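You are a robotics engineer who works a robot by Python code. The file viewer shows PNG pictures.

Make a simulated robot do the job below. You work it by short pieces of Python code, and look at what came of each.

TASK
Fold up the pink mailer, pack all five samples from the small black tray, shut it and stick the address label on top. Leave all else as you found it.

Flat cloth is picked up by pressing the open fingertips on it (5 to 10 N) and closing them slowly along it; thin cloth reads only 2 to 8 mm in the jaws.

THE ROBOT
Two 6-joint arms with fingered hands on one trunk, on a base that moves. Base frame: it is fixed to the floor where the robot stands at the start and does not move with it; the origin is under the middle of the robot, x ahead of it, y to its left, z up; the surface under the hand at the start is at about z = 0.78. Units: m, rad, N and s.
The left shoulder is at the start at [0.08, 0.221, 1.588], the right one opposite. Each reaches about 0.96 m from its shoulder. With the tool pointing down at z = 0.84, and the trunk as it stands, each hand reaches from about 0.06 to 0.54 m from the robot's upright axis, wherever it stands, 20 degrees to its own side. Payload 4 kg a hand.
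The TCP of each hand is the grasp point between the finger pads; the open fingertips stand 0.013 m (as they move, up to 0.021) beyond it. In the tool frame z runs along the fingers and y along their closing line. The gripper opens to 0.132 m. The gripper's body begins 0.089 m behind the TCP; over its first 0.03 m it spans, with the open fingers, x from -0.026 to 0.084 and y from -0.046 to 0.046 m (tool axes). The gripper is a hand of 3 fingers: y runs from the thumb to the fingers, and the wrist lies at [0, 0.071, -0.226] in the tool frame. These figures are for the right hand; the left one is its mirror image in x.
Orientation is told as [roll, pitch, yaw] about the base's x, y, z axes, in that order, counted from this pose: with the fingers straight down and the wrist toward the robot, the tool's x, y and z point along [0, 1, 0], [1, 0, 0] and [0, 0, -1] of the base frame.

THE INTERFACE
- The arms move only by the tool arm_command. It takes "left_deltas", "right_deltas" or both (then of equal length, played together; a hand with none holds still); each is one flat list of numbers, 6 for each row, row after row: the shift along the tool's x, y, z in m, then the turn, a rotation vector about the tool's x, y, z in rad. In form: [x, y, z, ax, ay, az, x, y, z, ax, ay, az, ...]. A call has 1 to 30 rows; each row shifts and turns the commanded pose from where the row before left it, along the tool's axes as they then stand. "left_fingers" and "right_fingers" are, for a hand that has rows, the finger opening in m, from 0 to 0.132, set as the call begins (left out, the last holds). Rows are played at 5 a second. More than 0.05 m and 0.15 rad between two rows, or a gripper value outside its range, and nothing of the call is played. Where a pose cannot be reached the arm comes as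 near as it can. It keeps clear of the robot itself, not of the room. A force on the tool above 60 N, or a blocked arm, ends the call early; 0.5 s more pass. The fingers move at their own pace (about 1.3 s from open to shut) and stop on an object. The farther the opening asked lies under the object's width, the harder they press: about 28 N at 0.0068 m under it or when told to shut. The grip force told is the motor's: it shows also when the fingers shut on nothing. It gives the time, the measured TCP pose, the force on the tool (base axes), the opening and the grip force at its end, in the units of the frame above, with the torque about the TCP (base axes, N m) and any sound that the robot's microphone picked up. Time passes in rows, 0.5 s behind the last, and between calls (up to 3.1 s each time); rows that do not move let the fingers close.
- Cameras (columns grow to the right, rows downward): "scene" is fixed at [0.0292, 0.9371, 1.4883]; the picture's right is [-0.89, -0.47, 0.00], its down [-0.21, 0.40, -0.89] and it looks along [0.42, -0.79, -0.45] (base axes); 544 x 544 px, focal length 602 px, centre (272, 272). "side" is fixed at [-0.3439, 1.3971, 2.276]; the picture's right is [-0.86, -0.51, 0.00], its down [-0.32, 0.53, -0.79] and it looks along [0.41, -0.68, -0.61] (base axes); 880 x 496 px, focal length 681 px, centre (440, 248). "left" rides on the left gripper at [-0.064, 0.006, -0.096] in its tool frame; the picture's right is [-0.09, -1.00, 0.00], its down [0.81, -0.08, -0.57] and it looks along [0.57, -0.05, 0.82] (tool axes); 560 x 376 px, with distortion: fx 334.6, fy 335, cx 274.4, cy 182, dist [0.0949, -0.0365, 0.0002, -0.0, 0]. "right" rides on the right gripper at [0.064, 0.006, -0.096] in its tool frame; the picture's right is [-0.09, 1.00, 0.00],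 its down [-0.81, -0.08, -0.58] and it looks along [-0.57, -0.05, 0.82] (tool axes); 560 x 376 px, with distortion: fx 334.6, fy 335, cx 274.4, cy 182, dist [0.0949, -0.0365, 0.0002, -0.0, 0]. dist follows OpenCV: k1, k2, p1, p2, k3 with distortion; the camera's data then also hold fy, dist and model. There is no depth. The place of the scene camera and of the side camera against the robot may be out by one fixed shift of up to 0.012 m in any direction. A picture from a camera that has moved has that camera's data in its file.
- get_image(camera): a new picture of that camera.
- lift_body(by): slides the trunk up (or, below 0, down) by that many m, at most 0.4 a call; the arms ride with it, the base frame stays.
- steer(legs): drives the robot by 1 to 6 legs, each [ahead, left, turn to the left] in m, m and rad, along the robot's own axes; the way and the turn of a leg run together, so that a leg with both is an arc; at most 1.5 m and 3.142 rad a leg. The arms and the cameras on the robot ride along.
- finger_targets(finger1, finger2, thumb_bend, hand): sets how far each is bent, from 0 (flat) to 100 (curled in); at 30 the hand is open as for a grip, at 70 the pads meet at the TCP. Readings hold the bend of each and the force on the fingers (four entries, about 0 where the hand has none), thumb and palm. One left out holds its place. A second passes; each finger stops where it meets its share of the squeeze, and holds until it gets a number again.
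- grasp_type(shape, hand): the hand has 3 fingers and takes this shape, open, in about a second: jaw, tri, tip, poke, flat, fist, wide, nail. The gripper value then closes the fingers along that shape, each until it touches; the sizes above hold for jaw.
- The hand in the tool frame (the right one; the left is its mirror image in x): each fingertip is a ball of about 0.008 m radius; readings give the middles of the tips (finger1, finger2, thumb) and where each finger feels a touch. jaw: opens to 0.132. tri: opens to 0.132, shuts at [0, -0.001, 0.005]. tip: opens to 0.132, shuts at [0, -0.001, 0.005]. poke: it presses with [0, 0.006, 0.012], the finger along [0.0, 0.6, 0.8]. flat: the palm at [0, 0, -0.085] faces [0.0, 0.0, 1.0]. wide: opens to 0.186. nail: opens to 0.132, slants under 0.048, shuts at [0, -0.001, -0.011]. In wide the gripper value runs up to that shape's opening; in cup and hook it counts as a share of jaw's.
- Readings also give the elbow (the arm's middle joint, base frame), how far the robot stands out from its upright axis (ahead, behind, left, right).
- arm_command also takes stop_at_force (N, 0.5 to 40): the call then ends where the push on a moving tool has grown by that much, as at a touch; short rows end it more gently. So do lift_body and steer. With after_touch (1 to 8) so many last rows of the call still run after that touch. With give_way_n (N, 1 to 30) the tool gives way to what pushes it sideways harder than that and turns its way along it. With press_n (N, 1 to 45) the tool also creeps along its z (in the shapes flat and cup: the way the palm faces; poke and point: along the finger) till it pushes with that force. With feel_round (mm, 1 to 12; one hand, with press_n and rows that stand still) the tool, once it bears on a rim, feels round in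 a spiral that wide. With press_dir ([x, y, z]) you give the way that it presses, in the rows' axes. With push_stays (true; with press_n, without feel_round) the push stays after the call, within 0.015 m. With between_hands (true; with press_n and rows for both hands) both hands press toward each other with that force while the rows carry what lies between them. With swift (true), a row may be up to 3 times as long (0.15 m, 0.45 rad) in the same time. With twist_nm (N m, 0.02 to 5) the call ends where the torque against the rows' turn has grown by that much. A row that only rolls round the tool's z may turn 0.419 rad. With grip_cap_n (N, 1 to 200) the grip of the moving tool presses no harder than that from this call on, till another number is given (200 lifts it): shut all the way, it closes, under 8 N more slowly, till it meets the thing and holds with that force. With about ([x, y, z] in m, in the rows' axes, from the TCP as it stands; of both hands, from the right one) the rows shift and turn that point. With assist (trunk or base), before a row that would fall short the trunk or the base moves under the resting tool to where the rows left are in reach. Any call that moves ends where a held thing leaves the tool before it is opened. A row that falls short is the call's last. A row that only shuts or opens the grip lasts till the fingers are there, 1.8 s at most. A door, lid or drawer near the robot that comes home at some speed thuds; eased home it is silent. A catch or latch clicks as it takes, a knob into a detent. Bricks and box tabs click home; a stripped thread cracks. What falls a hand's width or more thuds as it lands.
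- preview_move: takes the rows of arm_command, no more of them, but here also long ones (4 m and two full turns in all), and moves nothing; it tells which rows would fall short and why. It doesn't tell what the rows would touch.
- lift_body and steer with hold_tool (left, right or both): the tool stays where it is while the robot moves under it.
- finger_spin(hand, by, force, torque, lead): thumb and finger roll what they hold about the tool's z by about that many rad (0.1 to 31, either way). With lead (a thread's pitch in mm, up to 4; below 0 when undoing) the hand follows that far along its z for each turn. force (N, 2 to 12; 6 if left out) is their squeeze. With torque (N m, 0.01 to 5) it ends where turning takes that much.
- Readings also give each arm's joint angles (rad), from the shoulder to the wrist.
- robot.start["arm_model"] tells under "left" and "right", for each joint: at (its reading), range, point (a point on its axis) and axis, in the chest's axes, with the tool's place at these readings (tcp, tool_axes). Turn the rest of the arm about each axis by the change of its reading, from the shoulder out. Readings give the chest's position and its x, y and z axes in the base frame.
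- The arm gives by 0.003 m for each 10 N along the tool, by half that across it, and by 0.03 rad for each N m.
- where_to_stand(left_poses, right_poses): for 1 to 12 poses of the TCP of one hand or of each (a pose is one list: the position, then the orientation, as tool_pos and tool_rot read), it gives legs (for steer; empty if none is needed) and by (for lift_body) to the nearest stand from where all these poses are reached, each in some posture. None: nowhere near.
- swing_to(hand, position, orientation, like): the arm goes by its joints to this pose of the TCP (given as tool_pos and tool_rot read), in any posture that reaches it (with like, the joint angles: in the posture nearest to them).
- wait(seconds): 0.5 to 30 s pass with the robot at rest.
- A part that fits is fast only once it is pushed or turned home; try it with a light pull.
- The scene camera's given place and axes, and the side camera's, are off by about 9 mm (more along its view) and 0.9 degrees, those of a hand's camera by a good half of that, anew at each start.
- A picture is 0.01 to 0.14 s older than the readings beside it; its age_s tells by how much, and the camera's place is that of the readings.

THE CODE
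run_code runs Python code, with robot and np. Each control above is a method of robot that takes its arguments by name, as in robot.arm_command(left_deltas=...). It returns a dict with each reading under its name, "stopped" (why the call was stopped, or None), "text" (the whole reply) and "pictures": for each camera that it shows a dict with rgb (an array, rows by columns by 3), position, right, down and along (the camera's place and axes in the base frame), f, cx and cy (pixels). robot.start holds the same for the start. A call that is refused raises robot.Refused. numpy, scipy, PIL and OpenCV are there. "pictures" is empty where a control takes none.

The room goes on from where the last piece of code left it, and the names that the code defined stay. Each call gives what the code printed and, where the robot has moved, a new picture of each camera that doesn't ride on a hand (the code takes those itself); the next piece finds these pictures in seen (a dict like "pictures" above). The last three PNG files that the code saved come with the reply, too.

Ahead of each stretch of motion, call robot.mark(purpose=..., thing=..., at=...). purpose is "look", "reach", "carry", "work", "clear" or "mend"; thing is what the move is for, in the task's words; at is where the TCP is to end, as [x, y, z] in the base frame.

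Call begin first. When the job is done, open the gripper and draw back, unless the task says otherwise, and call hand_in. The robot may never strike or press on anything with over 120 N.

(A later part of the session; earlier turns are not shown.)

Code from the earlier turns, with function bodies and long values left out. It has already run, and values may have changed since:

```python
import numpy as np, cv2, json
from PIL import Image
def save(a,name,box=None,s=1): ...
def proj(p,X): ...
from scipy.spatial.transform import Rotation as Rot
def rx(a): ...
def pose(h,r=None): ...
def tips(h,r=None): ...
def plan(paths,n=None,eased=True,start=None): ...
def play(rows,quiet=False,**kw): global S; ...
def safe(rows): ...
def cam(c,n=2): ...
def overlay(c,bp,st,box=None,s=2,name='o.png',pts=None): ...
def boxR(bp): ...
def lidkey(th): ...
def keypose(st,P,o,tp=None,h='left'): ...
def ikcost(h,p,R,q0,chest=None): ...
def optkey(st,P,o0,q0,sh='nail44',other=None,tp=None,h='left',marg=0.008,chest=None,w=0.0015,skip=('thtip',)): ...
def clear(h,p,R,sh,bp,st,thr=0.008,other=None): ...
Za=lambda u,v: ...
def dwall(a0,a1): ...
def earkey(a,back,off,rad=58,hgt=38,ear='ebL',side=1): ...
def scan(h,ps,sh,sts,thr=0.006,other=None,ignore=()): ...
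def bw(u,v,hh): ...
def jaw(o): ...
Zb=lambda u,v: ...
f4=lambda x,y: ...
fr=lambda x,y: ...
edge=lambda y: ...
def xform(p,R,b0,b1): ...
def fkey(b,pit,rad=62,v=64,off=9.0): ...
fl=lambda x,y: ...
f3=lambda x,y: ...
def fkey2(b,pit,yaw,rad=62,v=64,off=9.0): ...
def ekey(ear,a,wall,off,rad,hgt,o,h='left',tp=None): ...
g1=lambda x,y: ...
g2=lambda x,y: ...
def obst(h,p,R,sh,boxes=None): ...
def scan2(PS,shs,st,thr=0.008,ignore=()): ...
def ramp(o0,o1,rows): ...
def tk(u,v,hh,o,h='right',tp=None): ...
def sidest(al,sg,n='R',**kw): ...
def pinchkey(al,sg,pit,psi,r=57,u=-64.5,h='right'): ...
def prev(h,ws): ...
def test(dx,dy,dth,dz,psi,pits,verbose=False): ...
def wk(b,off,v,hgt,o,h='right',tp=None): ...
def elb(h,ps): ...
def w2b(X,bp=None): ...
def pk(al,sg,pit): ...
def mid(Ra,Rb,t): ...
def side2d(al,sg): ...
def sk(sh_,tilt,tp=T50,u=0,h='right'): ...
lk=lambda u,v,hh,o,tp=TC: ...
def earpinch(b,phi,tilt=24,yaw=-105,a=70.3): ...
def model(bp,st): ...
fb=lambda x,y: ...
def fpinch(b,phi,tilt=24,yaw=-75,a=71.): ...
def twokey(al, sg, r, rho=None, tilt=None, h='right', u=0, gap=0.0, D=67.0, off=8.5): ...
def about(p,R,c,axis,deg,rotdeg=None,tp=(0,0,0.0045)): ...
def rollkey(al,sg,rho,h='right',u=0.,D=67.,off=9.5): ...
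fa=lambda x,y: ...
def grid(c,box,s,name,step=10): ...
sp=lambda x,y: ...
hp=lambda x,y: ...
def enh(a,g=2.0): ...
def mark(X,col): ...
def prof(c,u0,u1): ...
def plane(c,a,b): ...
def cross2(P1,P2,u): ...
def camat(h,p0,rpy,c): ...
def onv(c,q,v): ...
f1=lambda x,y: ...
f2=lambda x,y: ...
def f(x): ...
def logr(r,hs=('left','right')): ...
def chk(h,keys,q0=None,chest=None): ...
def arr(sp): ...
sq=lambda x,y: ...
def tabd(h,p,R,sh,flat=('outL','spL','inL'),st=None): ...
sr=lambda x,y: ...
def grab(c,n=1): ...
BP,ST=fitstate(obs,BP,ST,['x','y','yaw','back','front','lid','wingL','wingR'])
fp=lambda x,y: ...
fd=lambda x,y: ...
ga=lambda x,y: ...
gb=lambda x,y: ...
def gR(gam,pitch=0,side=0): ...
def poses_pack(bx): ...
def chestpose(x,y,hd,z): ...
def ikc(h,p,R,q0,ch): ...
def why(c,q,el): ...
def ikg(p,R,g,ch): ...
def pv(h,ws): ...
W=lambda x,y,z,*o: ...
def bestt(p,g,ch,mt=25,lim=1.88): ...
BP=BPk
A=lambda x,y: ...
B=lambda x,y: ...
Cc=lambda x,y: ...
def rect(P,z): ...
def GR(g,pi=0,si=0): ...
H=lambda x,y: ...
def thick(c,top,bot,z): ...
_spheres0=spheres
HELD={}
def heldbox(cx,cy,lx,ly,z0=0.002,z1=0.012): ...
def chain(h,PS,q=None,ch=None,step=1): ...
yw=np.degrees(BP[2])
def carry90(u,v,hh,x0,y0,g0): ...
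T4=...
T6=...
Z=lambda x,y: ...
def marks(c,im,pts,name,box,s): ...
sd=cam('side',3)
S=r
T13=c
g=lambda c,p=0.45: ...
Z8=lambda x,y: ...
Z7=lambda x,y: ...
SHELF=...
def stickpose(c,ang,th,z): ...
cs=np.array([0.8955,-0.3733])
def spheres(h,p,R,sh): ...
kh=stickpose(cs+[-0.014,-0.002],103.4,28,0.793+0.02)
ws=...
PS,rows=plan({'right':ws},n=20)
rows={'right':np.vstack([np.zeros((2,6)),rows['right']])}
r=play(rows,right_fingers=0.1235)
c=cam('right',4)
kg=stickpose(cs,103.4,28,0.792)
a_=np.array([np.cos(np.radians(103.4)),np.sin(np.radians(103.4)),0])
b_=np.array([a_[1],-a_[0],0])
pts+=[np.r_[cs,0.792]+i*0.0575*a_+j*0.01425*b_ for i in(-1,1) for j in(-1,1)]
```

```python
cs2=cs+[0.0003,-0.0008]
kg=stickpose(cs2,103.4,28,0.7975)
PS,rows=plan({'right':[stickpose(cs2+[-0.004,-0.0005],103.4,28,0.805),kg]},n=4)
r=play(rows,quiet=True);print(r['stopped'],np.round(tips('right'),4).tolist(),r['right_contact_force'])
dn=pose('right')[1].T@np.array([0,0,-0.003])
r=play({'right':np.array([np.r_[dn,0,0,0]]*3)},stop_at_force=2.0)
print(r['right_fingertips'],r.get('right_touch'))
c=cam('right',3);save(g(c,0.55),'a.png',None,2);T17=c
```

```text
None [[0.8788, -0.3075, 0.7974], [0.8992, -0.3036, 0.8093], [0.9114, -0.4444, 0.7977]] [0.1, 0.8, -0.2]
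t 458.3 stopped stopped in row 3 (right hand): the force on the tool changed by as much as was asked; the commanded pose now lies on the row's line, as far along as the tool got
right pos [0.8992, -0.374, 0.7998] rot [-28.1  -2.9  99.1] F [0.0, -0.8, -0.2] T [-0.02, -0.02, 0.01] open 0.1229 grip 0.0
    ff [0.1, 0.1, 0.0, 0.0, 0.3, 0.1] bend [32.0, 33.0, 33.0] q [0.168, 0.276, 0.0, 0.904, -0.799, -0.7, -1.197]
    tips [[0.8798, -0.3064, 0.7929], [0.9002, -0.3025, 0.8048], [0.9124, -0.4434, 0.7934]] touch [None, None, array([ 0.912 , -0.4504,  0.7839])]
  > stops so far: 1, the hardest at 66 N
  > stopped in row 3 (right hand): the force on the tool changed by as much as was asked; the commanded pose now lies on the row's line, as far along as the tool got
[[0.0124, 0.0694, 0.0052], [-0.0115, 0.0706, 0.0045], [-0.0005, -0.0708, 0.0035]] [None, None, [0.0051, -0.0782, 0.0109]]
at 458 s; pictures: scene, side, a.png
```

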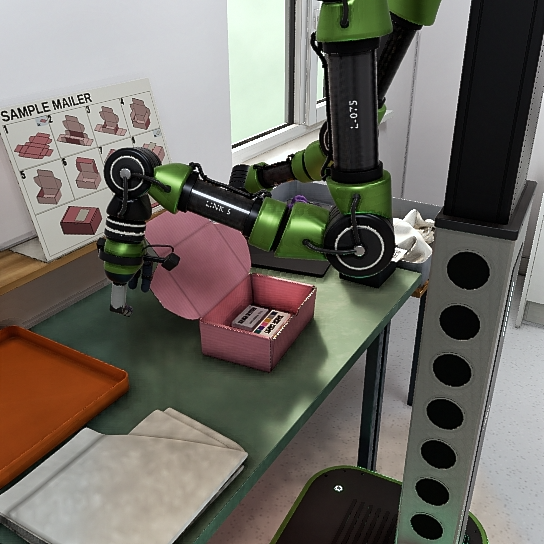

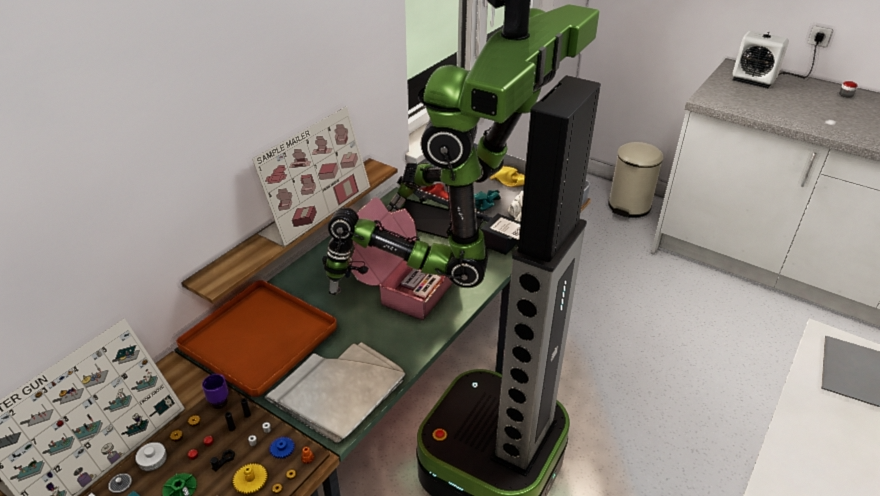

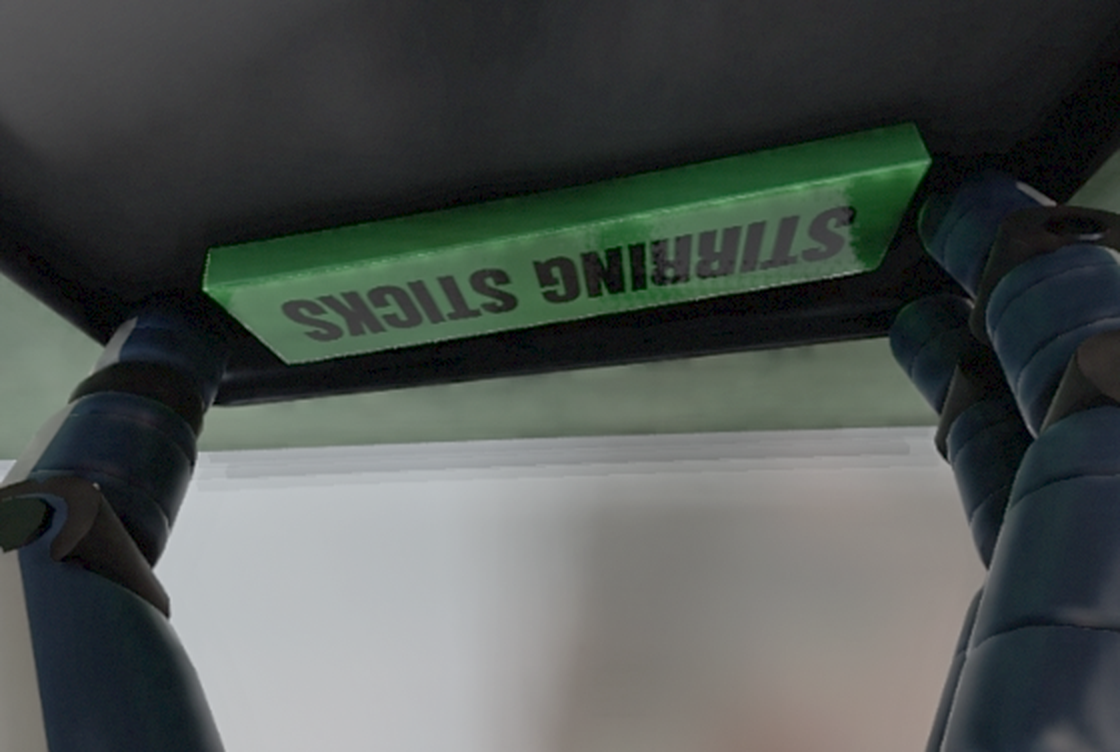

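```python
r=play({'right':np.zeros((4,6))},right_fingers=0.10,grip_cap_n=4.5)
print(r['right_fingertips'],r.get('right_touch'))
tp=np.array(tips('right'));M=(tp[0]+tp[2])/2;print(M,np.degrees(np.arctan2(*(tp[0]-tp[2])[1::-1])))
dr=np.array([np.cos(np.radians(187.5)),np.sin(np.radians(187.5))])
p0,R0_=pose('right');Mt=R0_.T@(M-p0);ax=(tp[0]-tp[2]);ax[2]=0;ax/=np.linalg.norm(ax)
def slide(s,dth,dz=0):
    R=Rot.from_rotvec(ax*np.radians(dth)).as_matrix()@R0_;return M+np.r_[dr*s,dz]-R@Mt,R
ws=[slide(0.02,6,0.0003),slide(0.045,17,0),slide(0.066,28,-0.0005)]
PS,rows=plan({'right':ws},n=9);o=chain('right',PS)
print([obst('right',*k,jaw(0.11),SHELF[:1]) for k in PS['right']],np.round(PS['right'][-1][1][:,2],3))
```

```text
t 459.4 stopped None
right pos [0.8999, -0.3747, 0.7996] rot [-28.2  -2.8  99.1] F [0.0, -1.4, 1.9] T [-0.17, 0.0, -0.02] open 0.1094 grip 4.9
    ff [3.3, 0.0, 0.1, 0.1, 5.1, 0.0] bend [36.0, 40.0, 36.0] q [0.166, 0.274, 0.0, 0.906, -0.803, -0.702, -1.196]
    tips [[0.8818, -0.3119, 0.7923], [0.904, -0.3165, 0.8024], [0.912, -0.4377, 0.7932]] touch [array([ 0.8838, -0.3185,  0.7919]), None, array([ 0.9106, -0.436 ,  0.7882])]
  > stops so far: 1, the hardest at 66 N
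[[0.012, 0.0644, 0.0054], [-0.0117, 0.0569, 0.0062], [-0.0003, -0.0644, 0.0038]] [[0.0112, 0.0576, 0.006], None, [0.0032, -0.0627, 0.0078]]
[ 0.8969015  -0.37484021  0.79279031] 103.53474871446649
  ik worst row 6 0 q4 0.87 q6 -1.00 q7 -1.45 el 233 -241 | maxstep 0.07 | end 0 q4 0.77 q6 -1.10 q7 -1.50 el 256 -241
[(14, 'clamp'), (15, 'clamp'), (16, 'clamp'), (16, 'clamp'), (14, 'clamp'), (13, 'clamp'), (12, 'clamp'), (11, 'clamp'), (11, 'clamp'), (11, 'clamp')] [ 0.004  0.007 -1.   ]
at 459 s; pictures: scene, side
```

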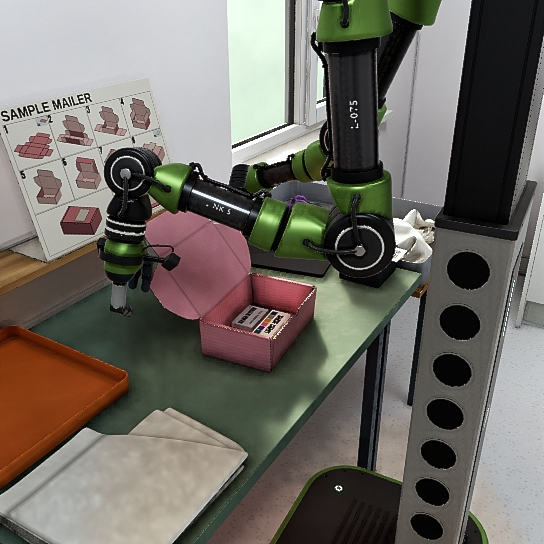

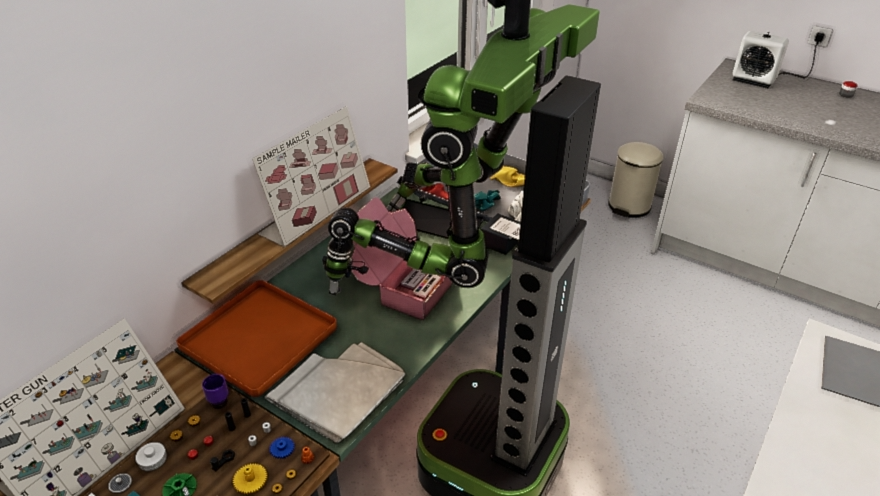

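```python
ws=[slide(0.02,6,0.0008),slide(0.045,16,0.0003),slide(0.068,27,-0.0004)]
PS,rows=plan({'right':ws},n=9)
robot.mark(purpose='carry',thing='stirring sticks sample',at=[float(x) for x in bw(-12,-17,36)])
r=play(rows);print(r['right_fingertips'],r.get('right_touch'))
c=cam('right',3);save(g(c,0.6),'a.png',None,2);T18=c
```

```text
t 461.7 stopped None
right pos [0.8343, -0.3824, 0.7982] rot [-1.3 -0.8 98.3] F [0.2, 0.4, 0.7] T [0.0, 0.02, 0.04] open 0.1093 grip 5.3
    ff [3.5, 0.0, 0.0, 0.0, 3.6, 0.0] bend [36.0, 40.0, 37.0] q [0.124, 0.354, 0.0, 0.859, -0.742, -1.112, -1.52]
    tips [[0.8132, -0.3203, 0.7934], [0.8378, -0.3243, 0.7931], [0.8432, -0.4443, 0.793]] touch [array([ 0.8151, -0.3269,  0.7926]), None, array([ 0.8414, -0.4387,  0.7926])]
  > stops so far: 1, the hardest at 66 N
[[0.012, 0.0644, 0.0054], [-0.0117, 0.0569, 0.0062], [0.0002, -0.0626, 0.0043]] [[0.0111, 0.0576, 0.0062], None, [0.0012, -0.0568, 0.0048]]
at 462 s; pictures: scene, side, a.png
```

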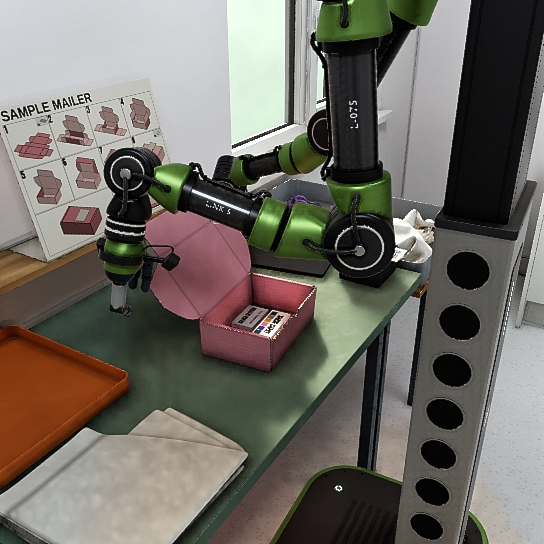

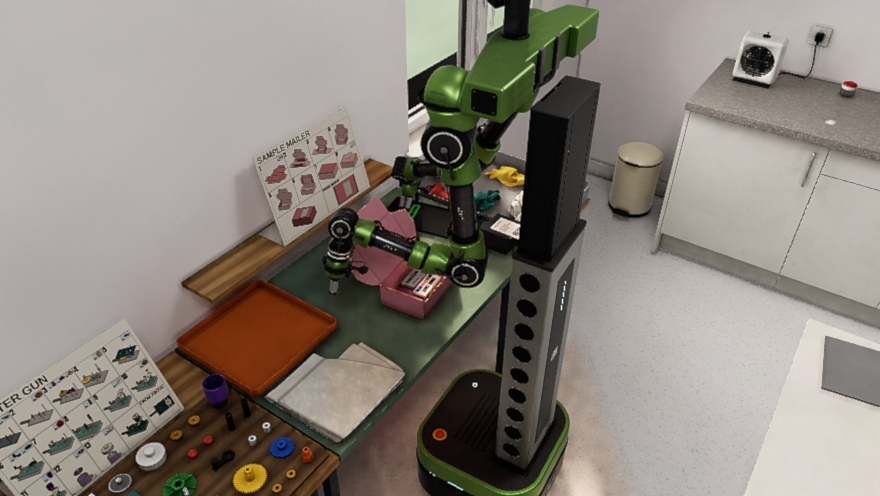

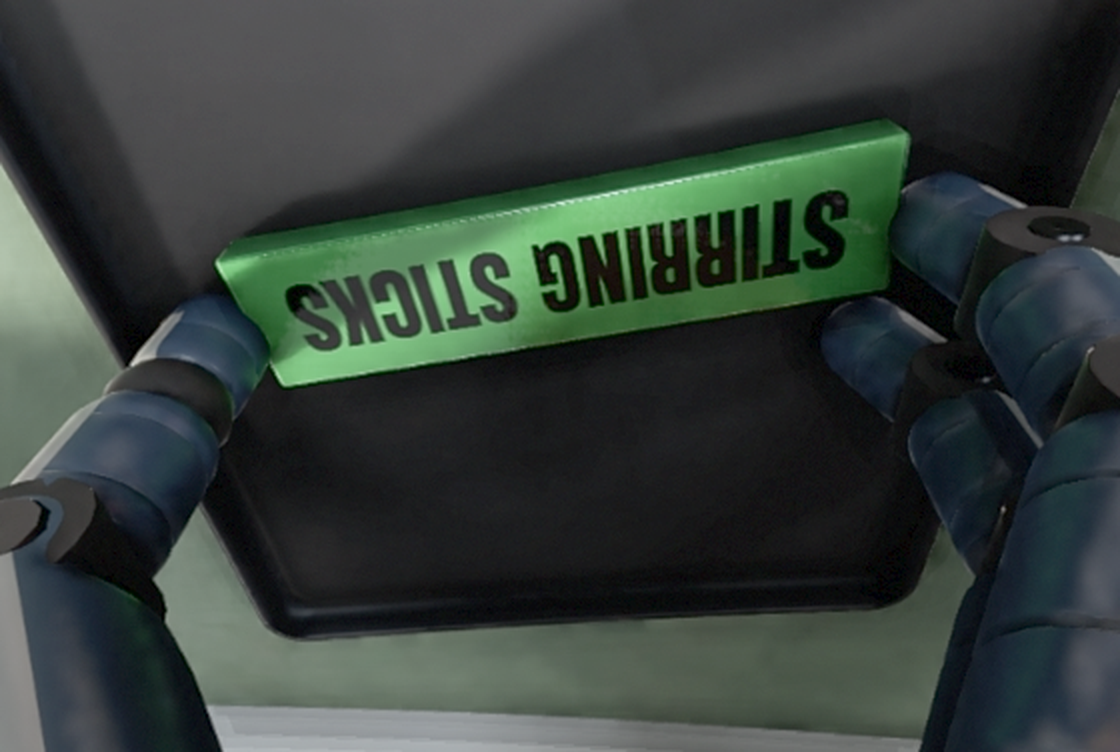

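```python
HELD['right']=heldbox(0.006,0,0.04,0.115,0.006,0.014)
p0,R0_=pose('right');u,v=-12,-17
ws=[(p0+[-0.012,0,0.014],GR(98,1,0)),((0.75,-0.38,0.832),GR(96,0,0)),((0.64,-0.31,0.89),GR(92,-2,4)),(bw(20,v-98,138),GR(88,1,12)),(bw(u+3,v-6,124),GR(85+yw,5,15)),(bw(u,v,80),GR(85+yw,4,10)),(bw(u,v,35.5),GR(85+yw,1,1))]
PS,rows=plan({'right':ws},n=25);ok=safe(rows);o=chain('right',PS);print(len(rows['right']))
w=scan2(PS,{'right':jaw(0.113),'left':jaw(0.036)},ST,thr=0.02,ignore=('table',))
if ok and min([99]+[v_[0] for v_ in w.values()])>8:
    r=play(rows);print(w2b(pose('right')[0]),r['right_fingertips'],r.get('right_touch'))
    c=cam('right',2);overlay(c,BP,ST,None,2,'a.png');T19=c
```

```text
ik worst row 9 0 q4 1.75 q6 -1.53 q7 -1.68 el 47 -217 | maxstep 0.14 | end 0 q4 1.44 q6 -1.92 q7 -0.65 el 86 -205
25
  near: {}
t 467.2 stopped None
right pos [0.5633, -0.0477, 0.8147] rot [-1.  -1.5 87.2] F [0.1, 0.5, 2.0] T [-0.02, 0.0, 0.02] open 0.1064 grip 4.7
    ff [3.8, 0.0, 0.0, 0.1, 3.7, 0.0] bend [36.0, 40.0, 38.0] q [-0.911, -0.049, 0.0, 1.435, -0.401, -1.929, -0.639]
    tips [[0.5546, 0.0173, 0.8108], [0.5779, 0.0087, 0.8102], [0.5602, -0.1111, 0.8097]] touch [array([0.5558, 0.0115, 0.8105]), None, array([ 0.559 , -0.1029,  0.8107])]
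  > stops so far: 1, the hardest at 66 N
[-10.9 -16.1  34.7] [[0.012, 0.0644, 0.0054], [-0.0117, 0.0569, 0.0062], [0.0001, -0.0636, 0.0033]] [[0.0105, 0.0586, 0.0056], None, [0.0016, -0.0554, 0.0025]]
at 467 s; pictures: scene, side, a.png
```

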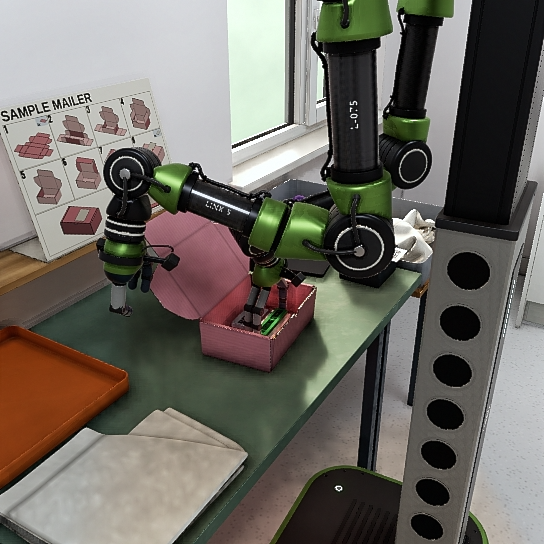

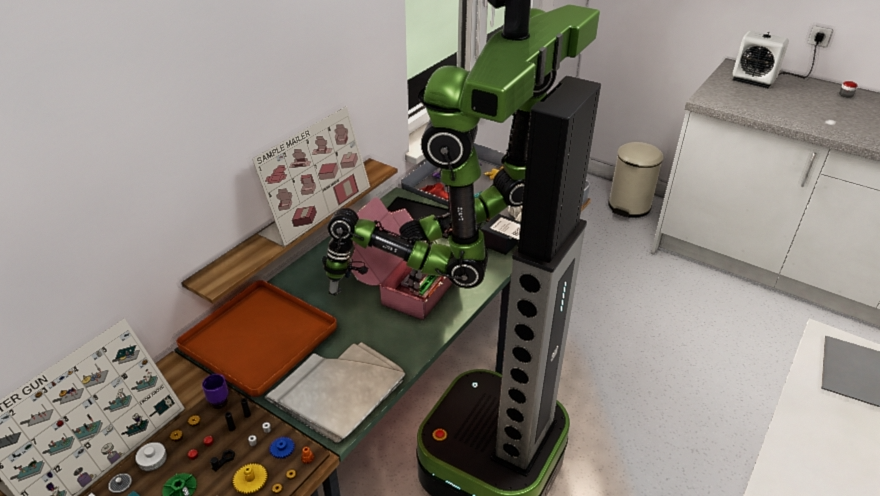

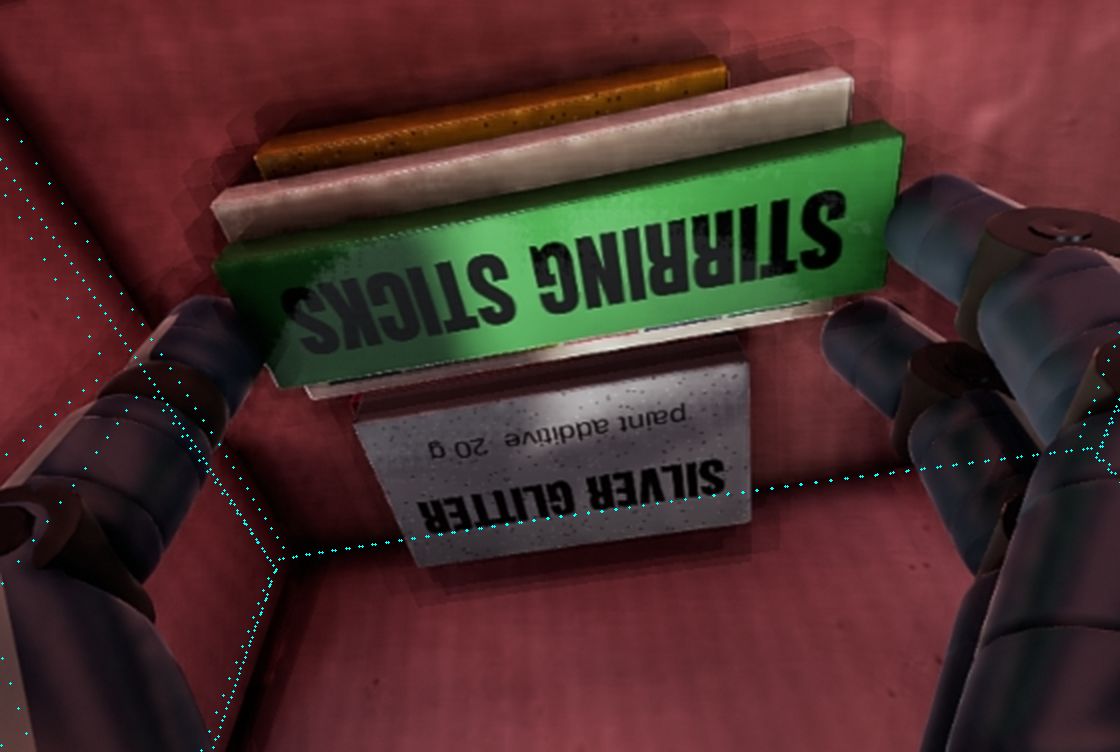

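```python
def stx(al=None,wl=None,wr=None,f=None,st=None):
    s=dict(st or ST)
    if al is not None: s['lid']=al-s['back']
    if wl is not None: s['wingL']=wl
    if wr is not None: s['wingR']=wr
    if f is not None: s['flap']=f
    return s
def wframe(h,al,w,bp=None):
    sg=1 if h=='left' else -1;k='wingL' if sg>0 else 'wingR';_,pt=model(BP if bp is None else bp,stx(al,w,w))
    O=pt(k,156,sg*108);return O,(pt(k,157,sg*108)-O)*1000,(pt(k,156,sg*109)-O)*1000,(pt(k,156,sg*108,1)-O)*1000
def wingR(h,al,wh,psi):
    O,s_,d_,n_=wframe(h,al,wh);z=-(np.cos(np.radians(psi))*d_+np.sin(np.radians(psi))*s_);y=-n_;return np.stack([np.cross(y,z),y,z],1)
def wingpose(h,al,w,s,d,psi,wh=None,off=0,tip=(0,0,0.0045)):
    O,s_,d_,n_=wframe(h,al,w);R=wingR(h,al,w if wh is None else wh,psi);return O+(s*s_+d*d_-off*n_)/1000-R@np.array(tip),R
def ftip(o): return (0,0.008+o/2,0.005)
def ttip(o): return (0,-0.009-o/2,0.004)
def fpt(al,f,d,v,off,k='flap'):
    _,pt=model(BP,stx(al,f=f));return pt('flap',306.5+d,v,-off)
def lpt(al,s,v,off):
    _,pt=model(BP,stx(al));return pt('lid',156+s,v,-off)
def bR(g,pi,si=0): return boxR(BP)@gR(g,pi,si)
def tipk(X,R,t): return X-R@np.array(t),R
def keysW(h): return [('hook',wingpose(h,52,0,85,50,35,50,10,ftip(0.05))),('w50',wingpose(h,54,50,82,46,35,70,10,ftip(0.05))),('w92',wingpose(h,58,92,80,42,35)),('a90',wingpose(h,90,92,80,42,35)),('a122',wingpose(h,122,92,80,42,35))]
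def keysZ(): return [('z0',tipk(fpt(122,0,52,-10,10),bR(0,22,10),ttip(0.06))),('z60',tipk(fpt(122,60,48,-10,10),bR(0,22,5),ttip(0.06))),('z110',tipk(fpt(122,110,42,-10,10),bR(0,22,0),ttip(0.05))),('z160',tipk(fpt(160,105,38,-10,10),bR(0,55,0),ttip(0.05))),('z180',tipk(lpt(180,135,-10,10),bR(0,45,0),ftip(0.08)))]
def keysY(): return [('y0',tipk(fpt(122,0,55,-30,10),bR(-90,12,0),(-0.012,0.008,0.005))),('y125',tipk(fpt(122,125,55,-30,10),bR(-90,65,0),(0.0,0.008,0.005))),('ylid',tipk(lpt(122,135,-30,10),bR(-90,12,0),(-0.012,0.008,0.005))),('y180',tipk(lpt(180,135,-30,10),bR(-90,25,0),(-0.012,0.008,0.005)))]
def evalk(h,keys,ch,q0):
    q=q0;out=[]
    for nm,k in keys:
        c,q,el=ikc(h,*k,q,ch);out.append((nm,c,q,el))
    return out
qW={'left':[0,0.2,0,1.3,0,-1.2,1.5],'right':[0,0.2,0,1.3,0,-1.2,1.5]}
for h in qW:
    best=min(((ikc(h,*keysW(h)[2][1],[0,0.2,0,1.3,a,-1.2,b],chestpose(0.1,-0.03,0,1.55))) for a in(-1,0,1) for b in(-1.5,1.5)),key=lambda t:t[0]);qW[h]=list(best[1]);print(h,np.round(best[1],2))
for x in (0.02,0.07,0.12,0.17):
    for z in (1.46,1.52,1.58):
        ch=chestpose(x,-0.04,2,z)
        print(x,z,'L',[round(o[1]) for o in evalk('left',keysW('left'),ch,qW['left'])],'R',[round(o[1]) for o in evalk('right',keysW('right'),ch,qW['right'])],'Z',[round(o[1]) for o in evalk('right',keysZ(),ch,[0,0.2,0,1.3,0,-1.6,0])],'Y',[round(o[1]) for o in evalk('right',keysY(),ch,qW['right'])])
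```

```text
left [-0.13  0.01  0.    1.64  0.64 -1.2   1.52]
right [-0.12  0.04  0.    1.59 -2.47  1.24 -1.7 ]
0.02 1.46 L [0, 0, 0, 0, 0] R [0, 0, 0, 0, 57] Z [85, 74, 60, 0, 0] Y [0, 0, 0, 0]
0.02 1.52 L [25, 77, 122, 156, 66] R [28, 74, 122, 0, 77] Z [58, 46, 29, 0, 0] Y [0, 2, 0, 0]
0.02 1.58 L [49, 52, 97, 118, 29] R [52, 50, 96, 0, 97] Z [29, 15, 0, 0, 0] Y [0, 17, 0, 0]
0.07 1.46 L [0, 0, 0, 0, 8] R [0, 0, 0, 0, 88] Z [89, 76, 64, 0, 0] Y [0, 1, 0, 0]
0.07 1.52 L [0, 0, 0, 0, 0] R [0, 0, 0, 0, 89] Z [62, 49, 35, 0, 0] Y [0, 9, 0, 0]
0.07 1.58 L [23, 79, 126, 133, 39] R [26, 77, 125, 0, 99] Z [35, 20, 3, 0, 0] Y [0, 23, 0, 0]
0.12 1.46 L [5, 0, 0, 28, 7] R [10, 0, 0, 34, 36] Z [89, 76, 65, 0, 0] Y [0, 7, 0, 0]
0.12 1.52 L [0, 0, 0, 22, 6] R [0, 0, 0, 24, 39] Z [63, 49, 37, 0, 0] Y [0, 9, 0, 0]
0.12 1.58 L [0, 0, 0, 3, 0] R [0, 0, 0, 5, 125] Z [37, 22, 6, 0, 0] Y [0, 11, 0, 0]
0.17 1.46 L [13, 0, 0, 7, 0] R [18, 0, 0, 20, 20] Z [86, 72, 63, 0, 0] Y [0, 24, 0, 0]
0.17 1.52 L [0, 0, 0, 10, 0] R [2, 0, 0, 23, 22] Z [61, 47, 36, 0, 0] Y [0, 4, 0, 0]
0.17 1.58 L [0, 0, 0, 17, 5] R [0, 0, 0, 28, 25] Z [35, 20, 6, 0, 0] Y [0, 3, 0, 0]
at 467 s; pictures: none, as the robot has not moved
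```

```python
def denseW(h,psi=35,s=80,d=42,aend=122):
    K=[('hook',wingpose(h,52,0,s+5,50,psi,50,10,ftip(0.05))),('w50',wingpose(h,54,50,s+2,46,psi,70,10,ftip(0.05)))]
    return K+[('a%d'%a,wingpose(h,a,92,s,d,psi)) for a in np.linspace(58,aend,9)]
qW['right']=[0.13,0.01,0,1.64,-0.64,-1.2,-1.52];qW['left']=[-0.13,0.01,0,1.64,0.64,-1.2,1.52]
for x,z in ((0.02,1.46),(0.05,1.48),(0.07,1.517),(0.10,1.517),(0.10,1.56)):
    ch=chestpose(x,-0.045,2,z);print('stand',x,z)
    for h in('left','right'):
        o=evalk(h,denseW(h),ch,qW[h])
        print('  ',h,'cost',[round(t[1]) for t in o]);print('      q5',np.round([t[2][4] for t in o],1),'q6',np.round([t[2][5] for t in o],2),'q7',np.round([t[2][6] for t in o],1),'q4',np.round([t[2][3] for t in o],1));print('      el',[(int(t[3][0]*1000),int(t[3][1]*1000)) for t in o])
```

```text
stand 0.02 1.46
   left cost [0, 0, 0, 0, 0, 0, 0, 0, 0, 0, 0]
      q5 [1.1 1.  0.6 0.6 0.6 0.7 0.8 1.  1.3 1.8 2.2] q6 [-1.82 -1.65 -1.39 -1.27 -1.12 -0.95 -0.78 -0.61 -0.48 -0.46 -0.57] q7 [ 0.8  1.3  1.6  1.5  1.4  1.3  1.1  0.8  0.4 -0.2 -0.7] q4 [0.6 1.3 1.6 1.7 1.8 1.8 1.8 1.8 1.7 1.6 1.4]
      el [(350, 260), (254, 229), (206, 207), (165, 211), (124, 215), (88, 220), (56, 226), (33, 230), (20, 234), (18, 235), (27, 234)]
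   right cost [0, 0, 0, 0, 0, 0, 0, 0, 0, 0, 0]
      q5 [1.1 1.  0.6 0.6 0.7 0.7 0.8 1.  1.3 1.8 2.2] q6 [-1.83 -1.67 -1.4  -1.28 -1.14 -0.98 -0.81 -0.65 -0.54 -0.52 -0.61] q7 [ 0.8  1.3  1.6  1.5  1.4  1.2  1.   0.8  0.3 -0.2 -0.7] q4 [0.6 1.3 1.6 1.7 1.8 1.8 1.8 1.8 1.7 1.6 1.4]
      el [(357, -261), (256, -229), (207, -206), (165, -209), (125, -213), (88, -217), (56, -221), (33, -225), (19, -228), (17, -229), (26, -228)]
stand 0.05 1.48
   left cost [0, 0, 0, 0, 0, 0, 0, 0, 0, 0, 0]
      q5 [1.1 1.  0.6 0.6 0.7 0.7 0.8 1.1 1.5 2.  2.4] q6 [-1.85 -1.65 -1.36 -1.23 -1.07 -0.9  -0.72 -0.56 -0.45 -0.47 -0.6 ] q7 [ 0.8  1.3  1.6  1.5  1.4  1.2  1.   0.7  0.2 -0.4 -0.8] q4 [0.8 1.4 1.6 1.7 1.8 1.8 1.8 1.8 1.7 1.5 1.4]
      el [(317, 258), (224, 228), (174, 210), (133, 214), (93, 219), (58, 225), (29, 231), (9, 236), (0, 240), (0, 241), (12, 239)]
   right cost [0, 0, 0, 0, 0, 0, 0, 0, 0, 0, 0]
      q5 [1.1 1.  0.6 0.6 0.7 0.7 0.9 1.1 1.5 1.9 2.3] q6 [-1.86 -1.66 -1.37 -1.25 -1.09 -0.93 -0.75 -0.6  -0.5  -0.51 -0.64] q7 [ 0.8  1.2  1.6  1.5  1.4  1.2  1.   0.7  0.2 -0.3 -0.8] q4 [0.8 1.4 1.6 1.7 1.8 1.8 1.8 1.8 1.7 1.5 1.4]
      el [(322, -258), (226, -227), (176, -208), (134, -212), (94, -216), (58, -221), (29, -226), (8, -230), (-1, -233), (0, -234), (11, -232)]
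stand 0.07 1.517
   left cost [0, 0, 0, 0, 0, 0, 0, 0, 0, 0, 0]
      q5 [1.1 1.  0.6 0.7 0.7 0.8 0.9 1.2 1.7 2.2 2.5] q6 [-1.81 -1.6  -1.28 -1.15 -0.99 -0.81 -0.64 -0.49 -0.44 -0.51 -0.69] q7 [ 0.8  1.2  1.5  1.4  1.3  1.2  0.9  0.5 -0.1 -0.6 -1. ] q4 [0.7 1.4 1.6 1.7 1.8 1.8 1.7 1.7 1.6 1.4 1.2]
      el [(306, 258), (204, 228), (152, 212), (111, 217), (73, 223), (40, 229), (15, 234), (0, 239), (-4, 242), (1, 242), (20, 238)]
   right cost [0, 0, 0, 0, 0, 0, 0, 0, 0, 0, 0]
      q5 [1.1 1.  0.7 0.7 0.7 0.8 1.  1.2 1.7 2.1 2.4] q6 [-1.82 -1.62 -1.3  -1.16 -1.01 -0.84 -0.67 -0.53 -0.48 -0.55 -0.72] q7 [ 0.7  1.2  1.5  1.4  1.3  1.1  0.9  0.5 -0.  -0.6 -1. ] q4 [0.7 1.4 1.6 1.7 1.7 1.8 1.7 1.7 1.5 1.4 1.2]
      el [(312, -257), (207, -226), (153, -210), (112, -214), (74, -219), (41, -224), (16, -229), (0, -233), (-5, -235), (1, -235), (20, -232)]
stand 0.1 1.517
   left cost [0, 0, 0, 0, 0, 0, 6, 20, 24, 16, 0]
      q5 [1.1 1.  0.6 0.6 0.7 0.8 0.9 1.3 1.8 2.3 2.6] q6 [-1.86 -1.62 -1.29 -1.15 -0.98 -0.79 -0.61 -0.46 -0.41 -0.5  -0.68] q7 [ 0.8  1.2  1.6  1.5  1.3  1.2  0.9  0.5 -0.1 -0.7 -1.1] q4 [1.  1.5 1.7 1.8 1.8 1.8 1.8 1.7 1.6 1.5 1.3]
      el [(268, 254), (174, 227), (122, 216), (81, 221), (44, 228), (12, 235), (-11, 242), (-25, 248), (-28, 252), (-21, 252), (-2, 248)]
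   right cost [0, 0, 0, 0, 0, 0, 6, 21, 24, 17, 0]
      q5 [1.1 1.  0.6 0.7 0.7 0.8 1.  1.3 1.8 2.2 2.5] q6 [-1.87 -1.63 -1.3  -1.16 -0.99 -0.81 -0.64 -0.5  -0.45 -0.53 -0.71] q7 [ 0.8  1.2  1.5  1.4  1.3  1.1  0.9  0.5 -0.1 -0.7 -1. ] q4 [0.9 1.5 1.7 1.8 1.8 1.8 1.8 1.7 1.6 1.4 1.3]
      el [(273, -252), (176, -225), (124, -213), (83, -218), (45, -223), (13, -230), (-11, -236), (-25, -241), (-29, -244), (-22, -245), (-2, -241)]
stand 0.1 1.56
   left cost [0, 0, 0, 0, 0, 0, 0, 4, 3, 0, 0]
      q5 [1.  1.  0.7 0.7 0.7 0.9 1.1 1.5 2.  2.4 2.7] q6 [-1.77 -1.55 -1.19 -1.05 -0.88 -0.71 -0.55 -0.44 -0.46 -0.6  -0.82] q7 [ 0.7  1.1  1.5  1.4  1.2  1.   0.7  0.2 -0.4 -0.9 -1.2] q4 [0.7 1.4 1.6 1.7 1.7 1.7 1.6 1.5 1.4 1.2 1. ]
      el [(290, 258), (177, 227), (123, 216), (83, 221), (48, 227), (20, 233), (0, 239), (-9, 244), (-7, 246), (6, 244), (35, 236)]
   right cost [0, 0, 0, 0, 0, 0, 0, 4, 3, 0, 0]
      q5 [1.  1.  0.7 0.7 0.8 0.9 1.1 1.5 2.  2.4 2.6] q6 [-1.78 -1.56 -1.2  -1.06 -0.9  -0.73 -0.58 -0.48 -0.49 -0.62 -0.84] q7 [ 0.6  1.1  1.5  1.3  1.2  1.   0.7  0.2 -0.4 -0.8 -1.1] q4 [0.7 1.3 1.6 1.7 1.7 1.7 1.6 1.5 1.4 1.2 1. ]
      el [(297, -256), (180, -225), (124, -213), (84, -217), (49, -223), (20, -228), (0, -233), (-9, -237), (-7, -239), (5, -238), (35, -230)]
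at 467 s; pictures: none, as the robot has not moved
```

```python
HELD['right']=None
ch=chestpose(0.053,-0.038,0.3,1.517)
for h in('left','right'):
    o=evalk(h,denseW(h,38,76,42,127),ch,qW[h]);print(h,[round(t[1]) for t in o],np.round([t[2][3] for t in o],2),np.round([t[2][4] for t in o],1))
ws=[(bw(-11,-15,80),GR(85+yw,4,10)),(bw(-6,-22,122),GR(85+yw,5,15)),(bw(14,-62,142),GR(80+yw,6,17))]
PS,rows=plan({'right':ws},n=8)
rows={'right':np.vstack([np.zeros((2,6)),rows['right']])};ok=safe(rows);o=chain('right',PS)
w=scan2(PS,{'right':jaw(0.124),'left':jaw(0.036)},ST,thr=0.02,ignore=('table',))
if ok and min([99]+[v_[0] for v_ in w.values()])>8:
    robot.mark(purpose='clear',thing='stirring sticks sample',at=[float(x) for x in ws[-1][0]])
    r=play(rows,right_fingers=0.124)
    c=cam('right',2);overlay(c,BP,ST,None,2,'a.png');T20=c
    if not r['stopped']:
        robot.mark(purpose='reach',thing='pink mailer lid wings',at=[float(x) for x in pose('right')[0]-[0.215,0,0]])
        r=logr(robot.steer(legs=[[-0.215,0,0]]));print(r['robot x, y, heading'],r['chest position'])
        T21=cam('right',2);overlay(T21,BP,ST,None,2,'b.png')
        C2=cam('scene',3);overlay(C2,BP,ST,(120,160,360,400),4,'o.png')
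```

```text
left [0, 0, 0, 0, 0, 0, 0, 0, 0, 0, 0] [0.59 1.31 1.55 1.66 1.71 1.73 1.69 1.62 1.49 1.32 1.08] [1.  0.9 0.6 0.6 0.7 0.8 0.9 1.3 1.8 2.3 2.6]
right [16, 85, 131, 158, 179, 180, 164, 142, 118, 91, 63] [0.21 0.03 0.03 0.03 0.03 0.03 0.03 0.03 0.03 0.03 0.03] [1.  1.  0.8 0.9 1.2 1.8 2.2 2.4 2.5 2.6 2.6]
  ik worst row 2 0 q4 1.58 q6 -1.91 q7 -0.67 el 71 -224 | maxstep 0.11 | end 0 q4 1.98 q6 -1.91 q7 -0.89 el 24 -255
  near: {('r', 'th', 'inR'): (17.8, 3), ('r', 'thtip', 'inR'): (17.5, 0), ('r', 'th', 'spR'): (17.8, 3), ('r', 'thtip', 'spR'): (19.6, 4)}
t 470.6 stopped None
right pos [0.5898, -0.0936, 0.922] rot [ -3.6 -18.2  83.9] F [0.0, 0.2, -1.2] T [0.0, -0.01, -0.03] open 0.1229 grip 0.0
    ff [0.0, 0.1, 0.0, 0.1, 0.1, 0.1] bend [32.0, 32.0, 33.0] q [-0.63, -0.276, 0.0, 1.984, -0.333, -1.918, -0.881]
    tips [[0.5857, -0.0239, 0.9392], [0.6085, -0.0278, 0.9392], [0.5827, -0.1607, 0.8958]] touch None
  > stops so far: 1, the hardest at 66 N
t 472.8 stopped None
left pos [0.444, 0.2612, 0.9986] rot [ 10.8 -24.3 -77. ] F [-0.9, -0.1, 1.0] T [0.01, -0.03, -0.01] open 0.0364 grip 0.0
    ff [0.1, 0.0, 0.1, 0.1, 0.0, 0.1] bend [59.0, 59.0, 59.0] q [0.344, -0.244, 0.0, 2.166, -0.264, -1.733, -1.658]
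    tips [[0.4395, 0.2327, 1.0021], [0.4619, 0.2395, 1.0069], [0.4396, 0.2841, 0.9848]] touch None
right pos [0.3742, -0.094, 0.9231] rot [ -3.7 -18.2  83.9] F [-0.5, -0.1, -0.7] T [0.01, 0.0, 0.0] open 0.1229 grip 0.1
    ff [0.0, 0.0, 0.0, 0.0, 0.1, 0.0] bend [32.0, 32.0, 33.0] q [-0.632, -0.276, 0.0, 1.984, -0.335, -1.918, -0.88]
    tips [[0.3701, -0.0243, 0.9402], [0.393, -0.0282, 0.9403], [0.3672, -0.1611, 0.8969]] touch None
  > stops so far: 1, the hardest at 66 N
[0.0551, -0.0407, 0.001] [0.053, -0.0393, 1.5203]
at 473 s; pictures: scene, side, a.png, b.png, o.png
```

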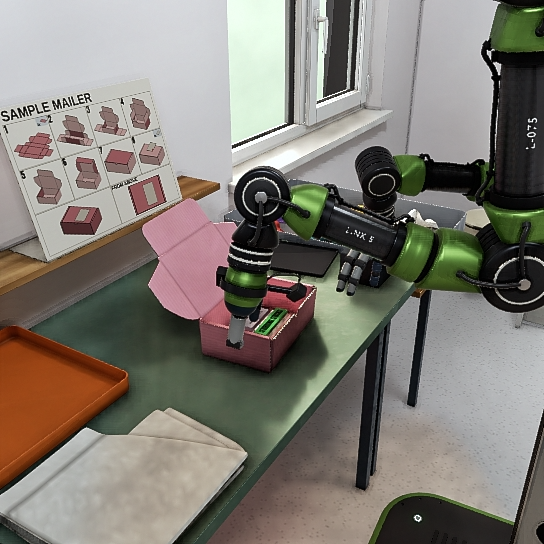

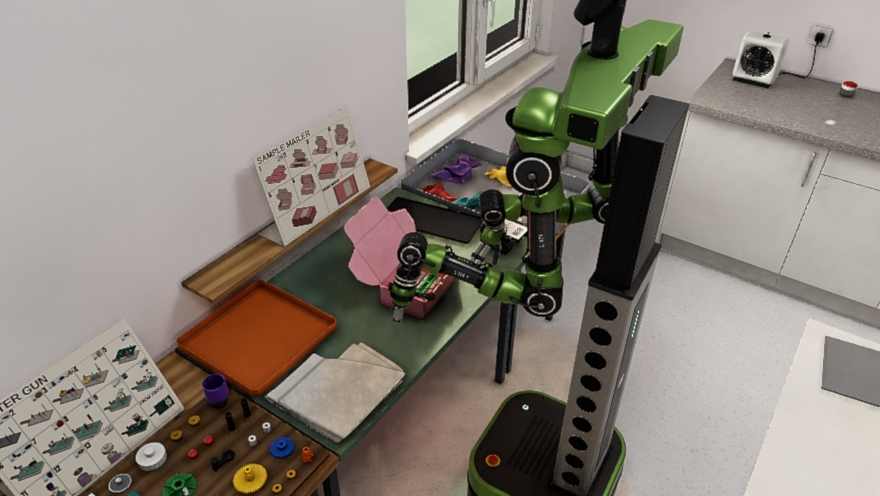

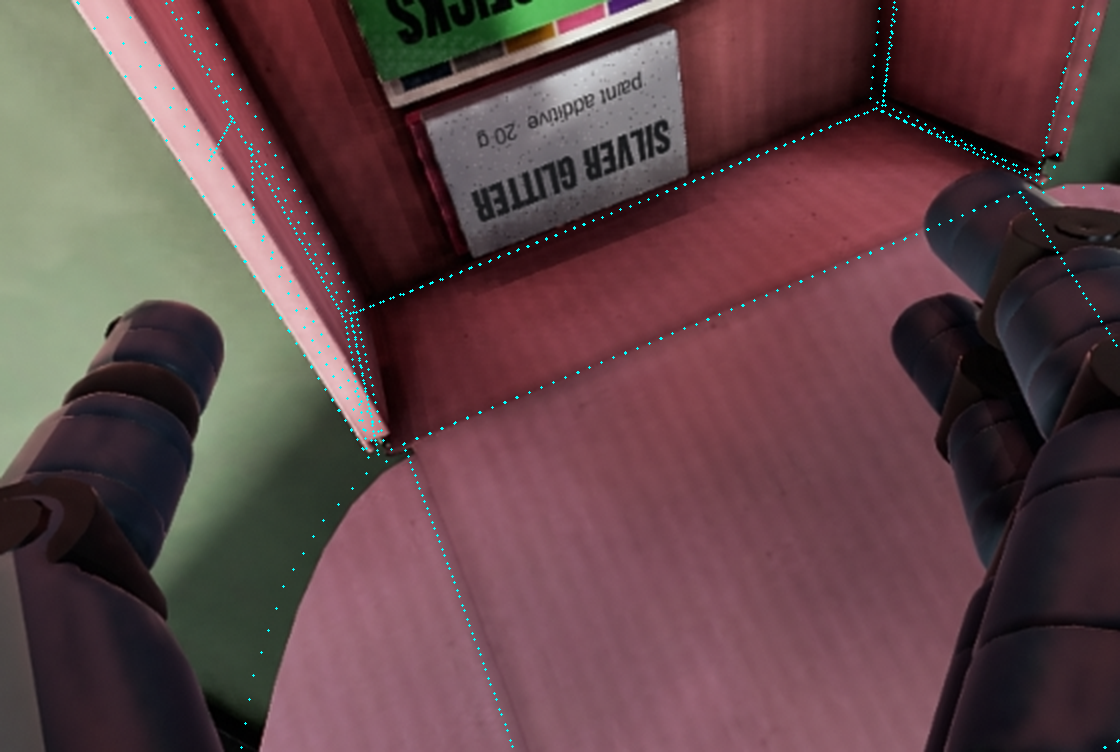

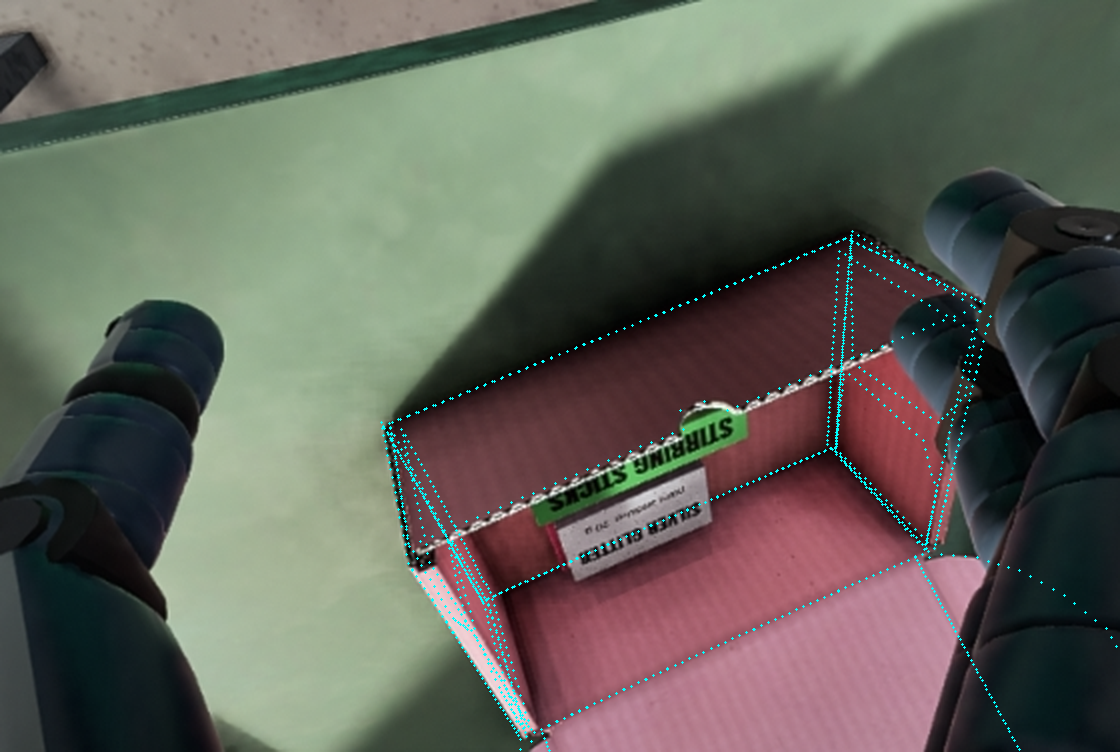

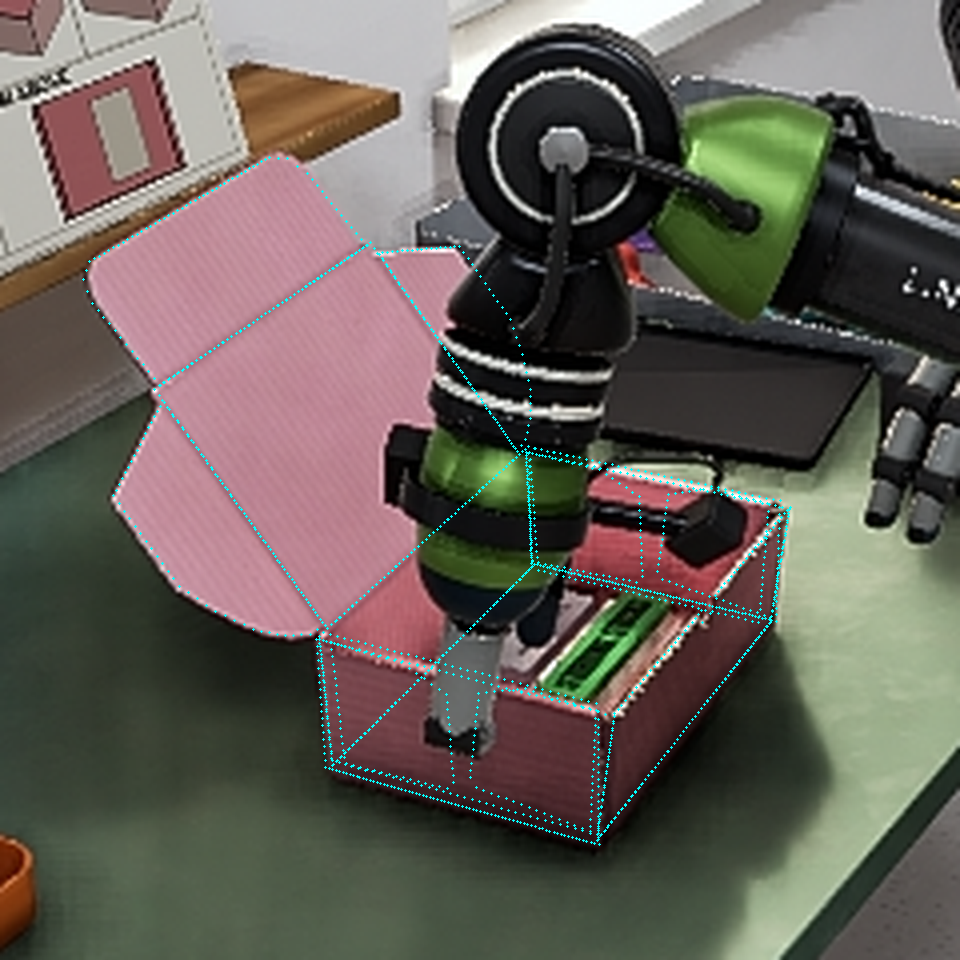

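```python
def rectify(c,u0,u1,v0,v1,hh,s=6,p=0.5):
    U,V=np.meshgrid(np.arange(u1,u0,-1/s),np.arange(v1,v0,-1/s),indexing='ij')
    cs_,sn=np.cos(BP[2]),np.sin(BP[2]);X=np.stack([BP[0]+(cs_*U-sn*V)/1000,BP[1]+(sn*U+cs_*V)/1000,np.full(U.shape,0.78+hh/1000)],-1)
    P=proj(c,X.reshape(-1,3)).reshape(U.shape+(2,)).astype(np.float32)
    im=cv2.remap(g(c,p),P[...,0],P[...,1],cv2.INTER_CUBIC)
    for v in range(int(np.ceil(v0/10))*10,int(v1),10): cv2.line(im,(int((v1-v)*s),0),(int((v1-v)*s),14 if v%50 else 30),(255,255,0),1);cv2.putText(im,str(v),(int((v1-v)*s)-14,42),0,0.35,(255,255,0),1)
    return im
Image.fromarray(np.hstack([rectify(c,-76,82,-130,-80,4,5) for c in (T4,T6,T13,T19,T20)])).save('a.png')
Image.fromarray(np.hstack([rectify(T20,-20,82,80,130,4,7),rectify(T20,-20,82,-130,-80,4,7),rectify(T21,-20,82,80,130,4,7),rectify(T21,-20,82,-130,-80,4,7)])).save('b.png')
save(g(T20,0.6),'c.png',(20,0,240,250),4.5)
```

```text
at 473 s; pictures: a.png, b.png, c.png
```

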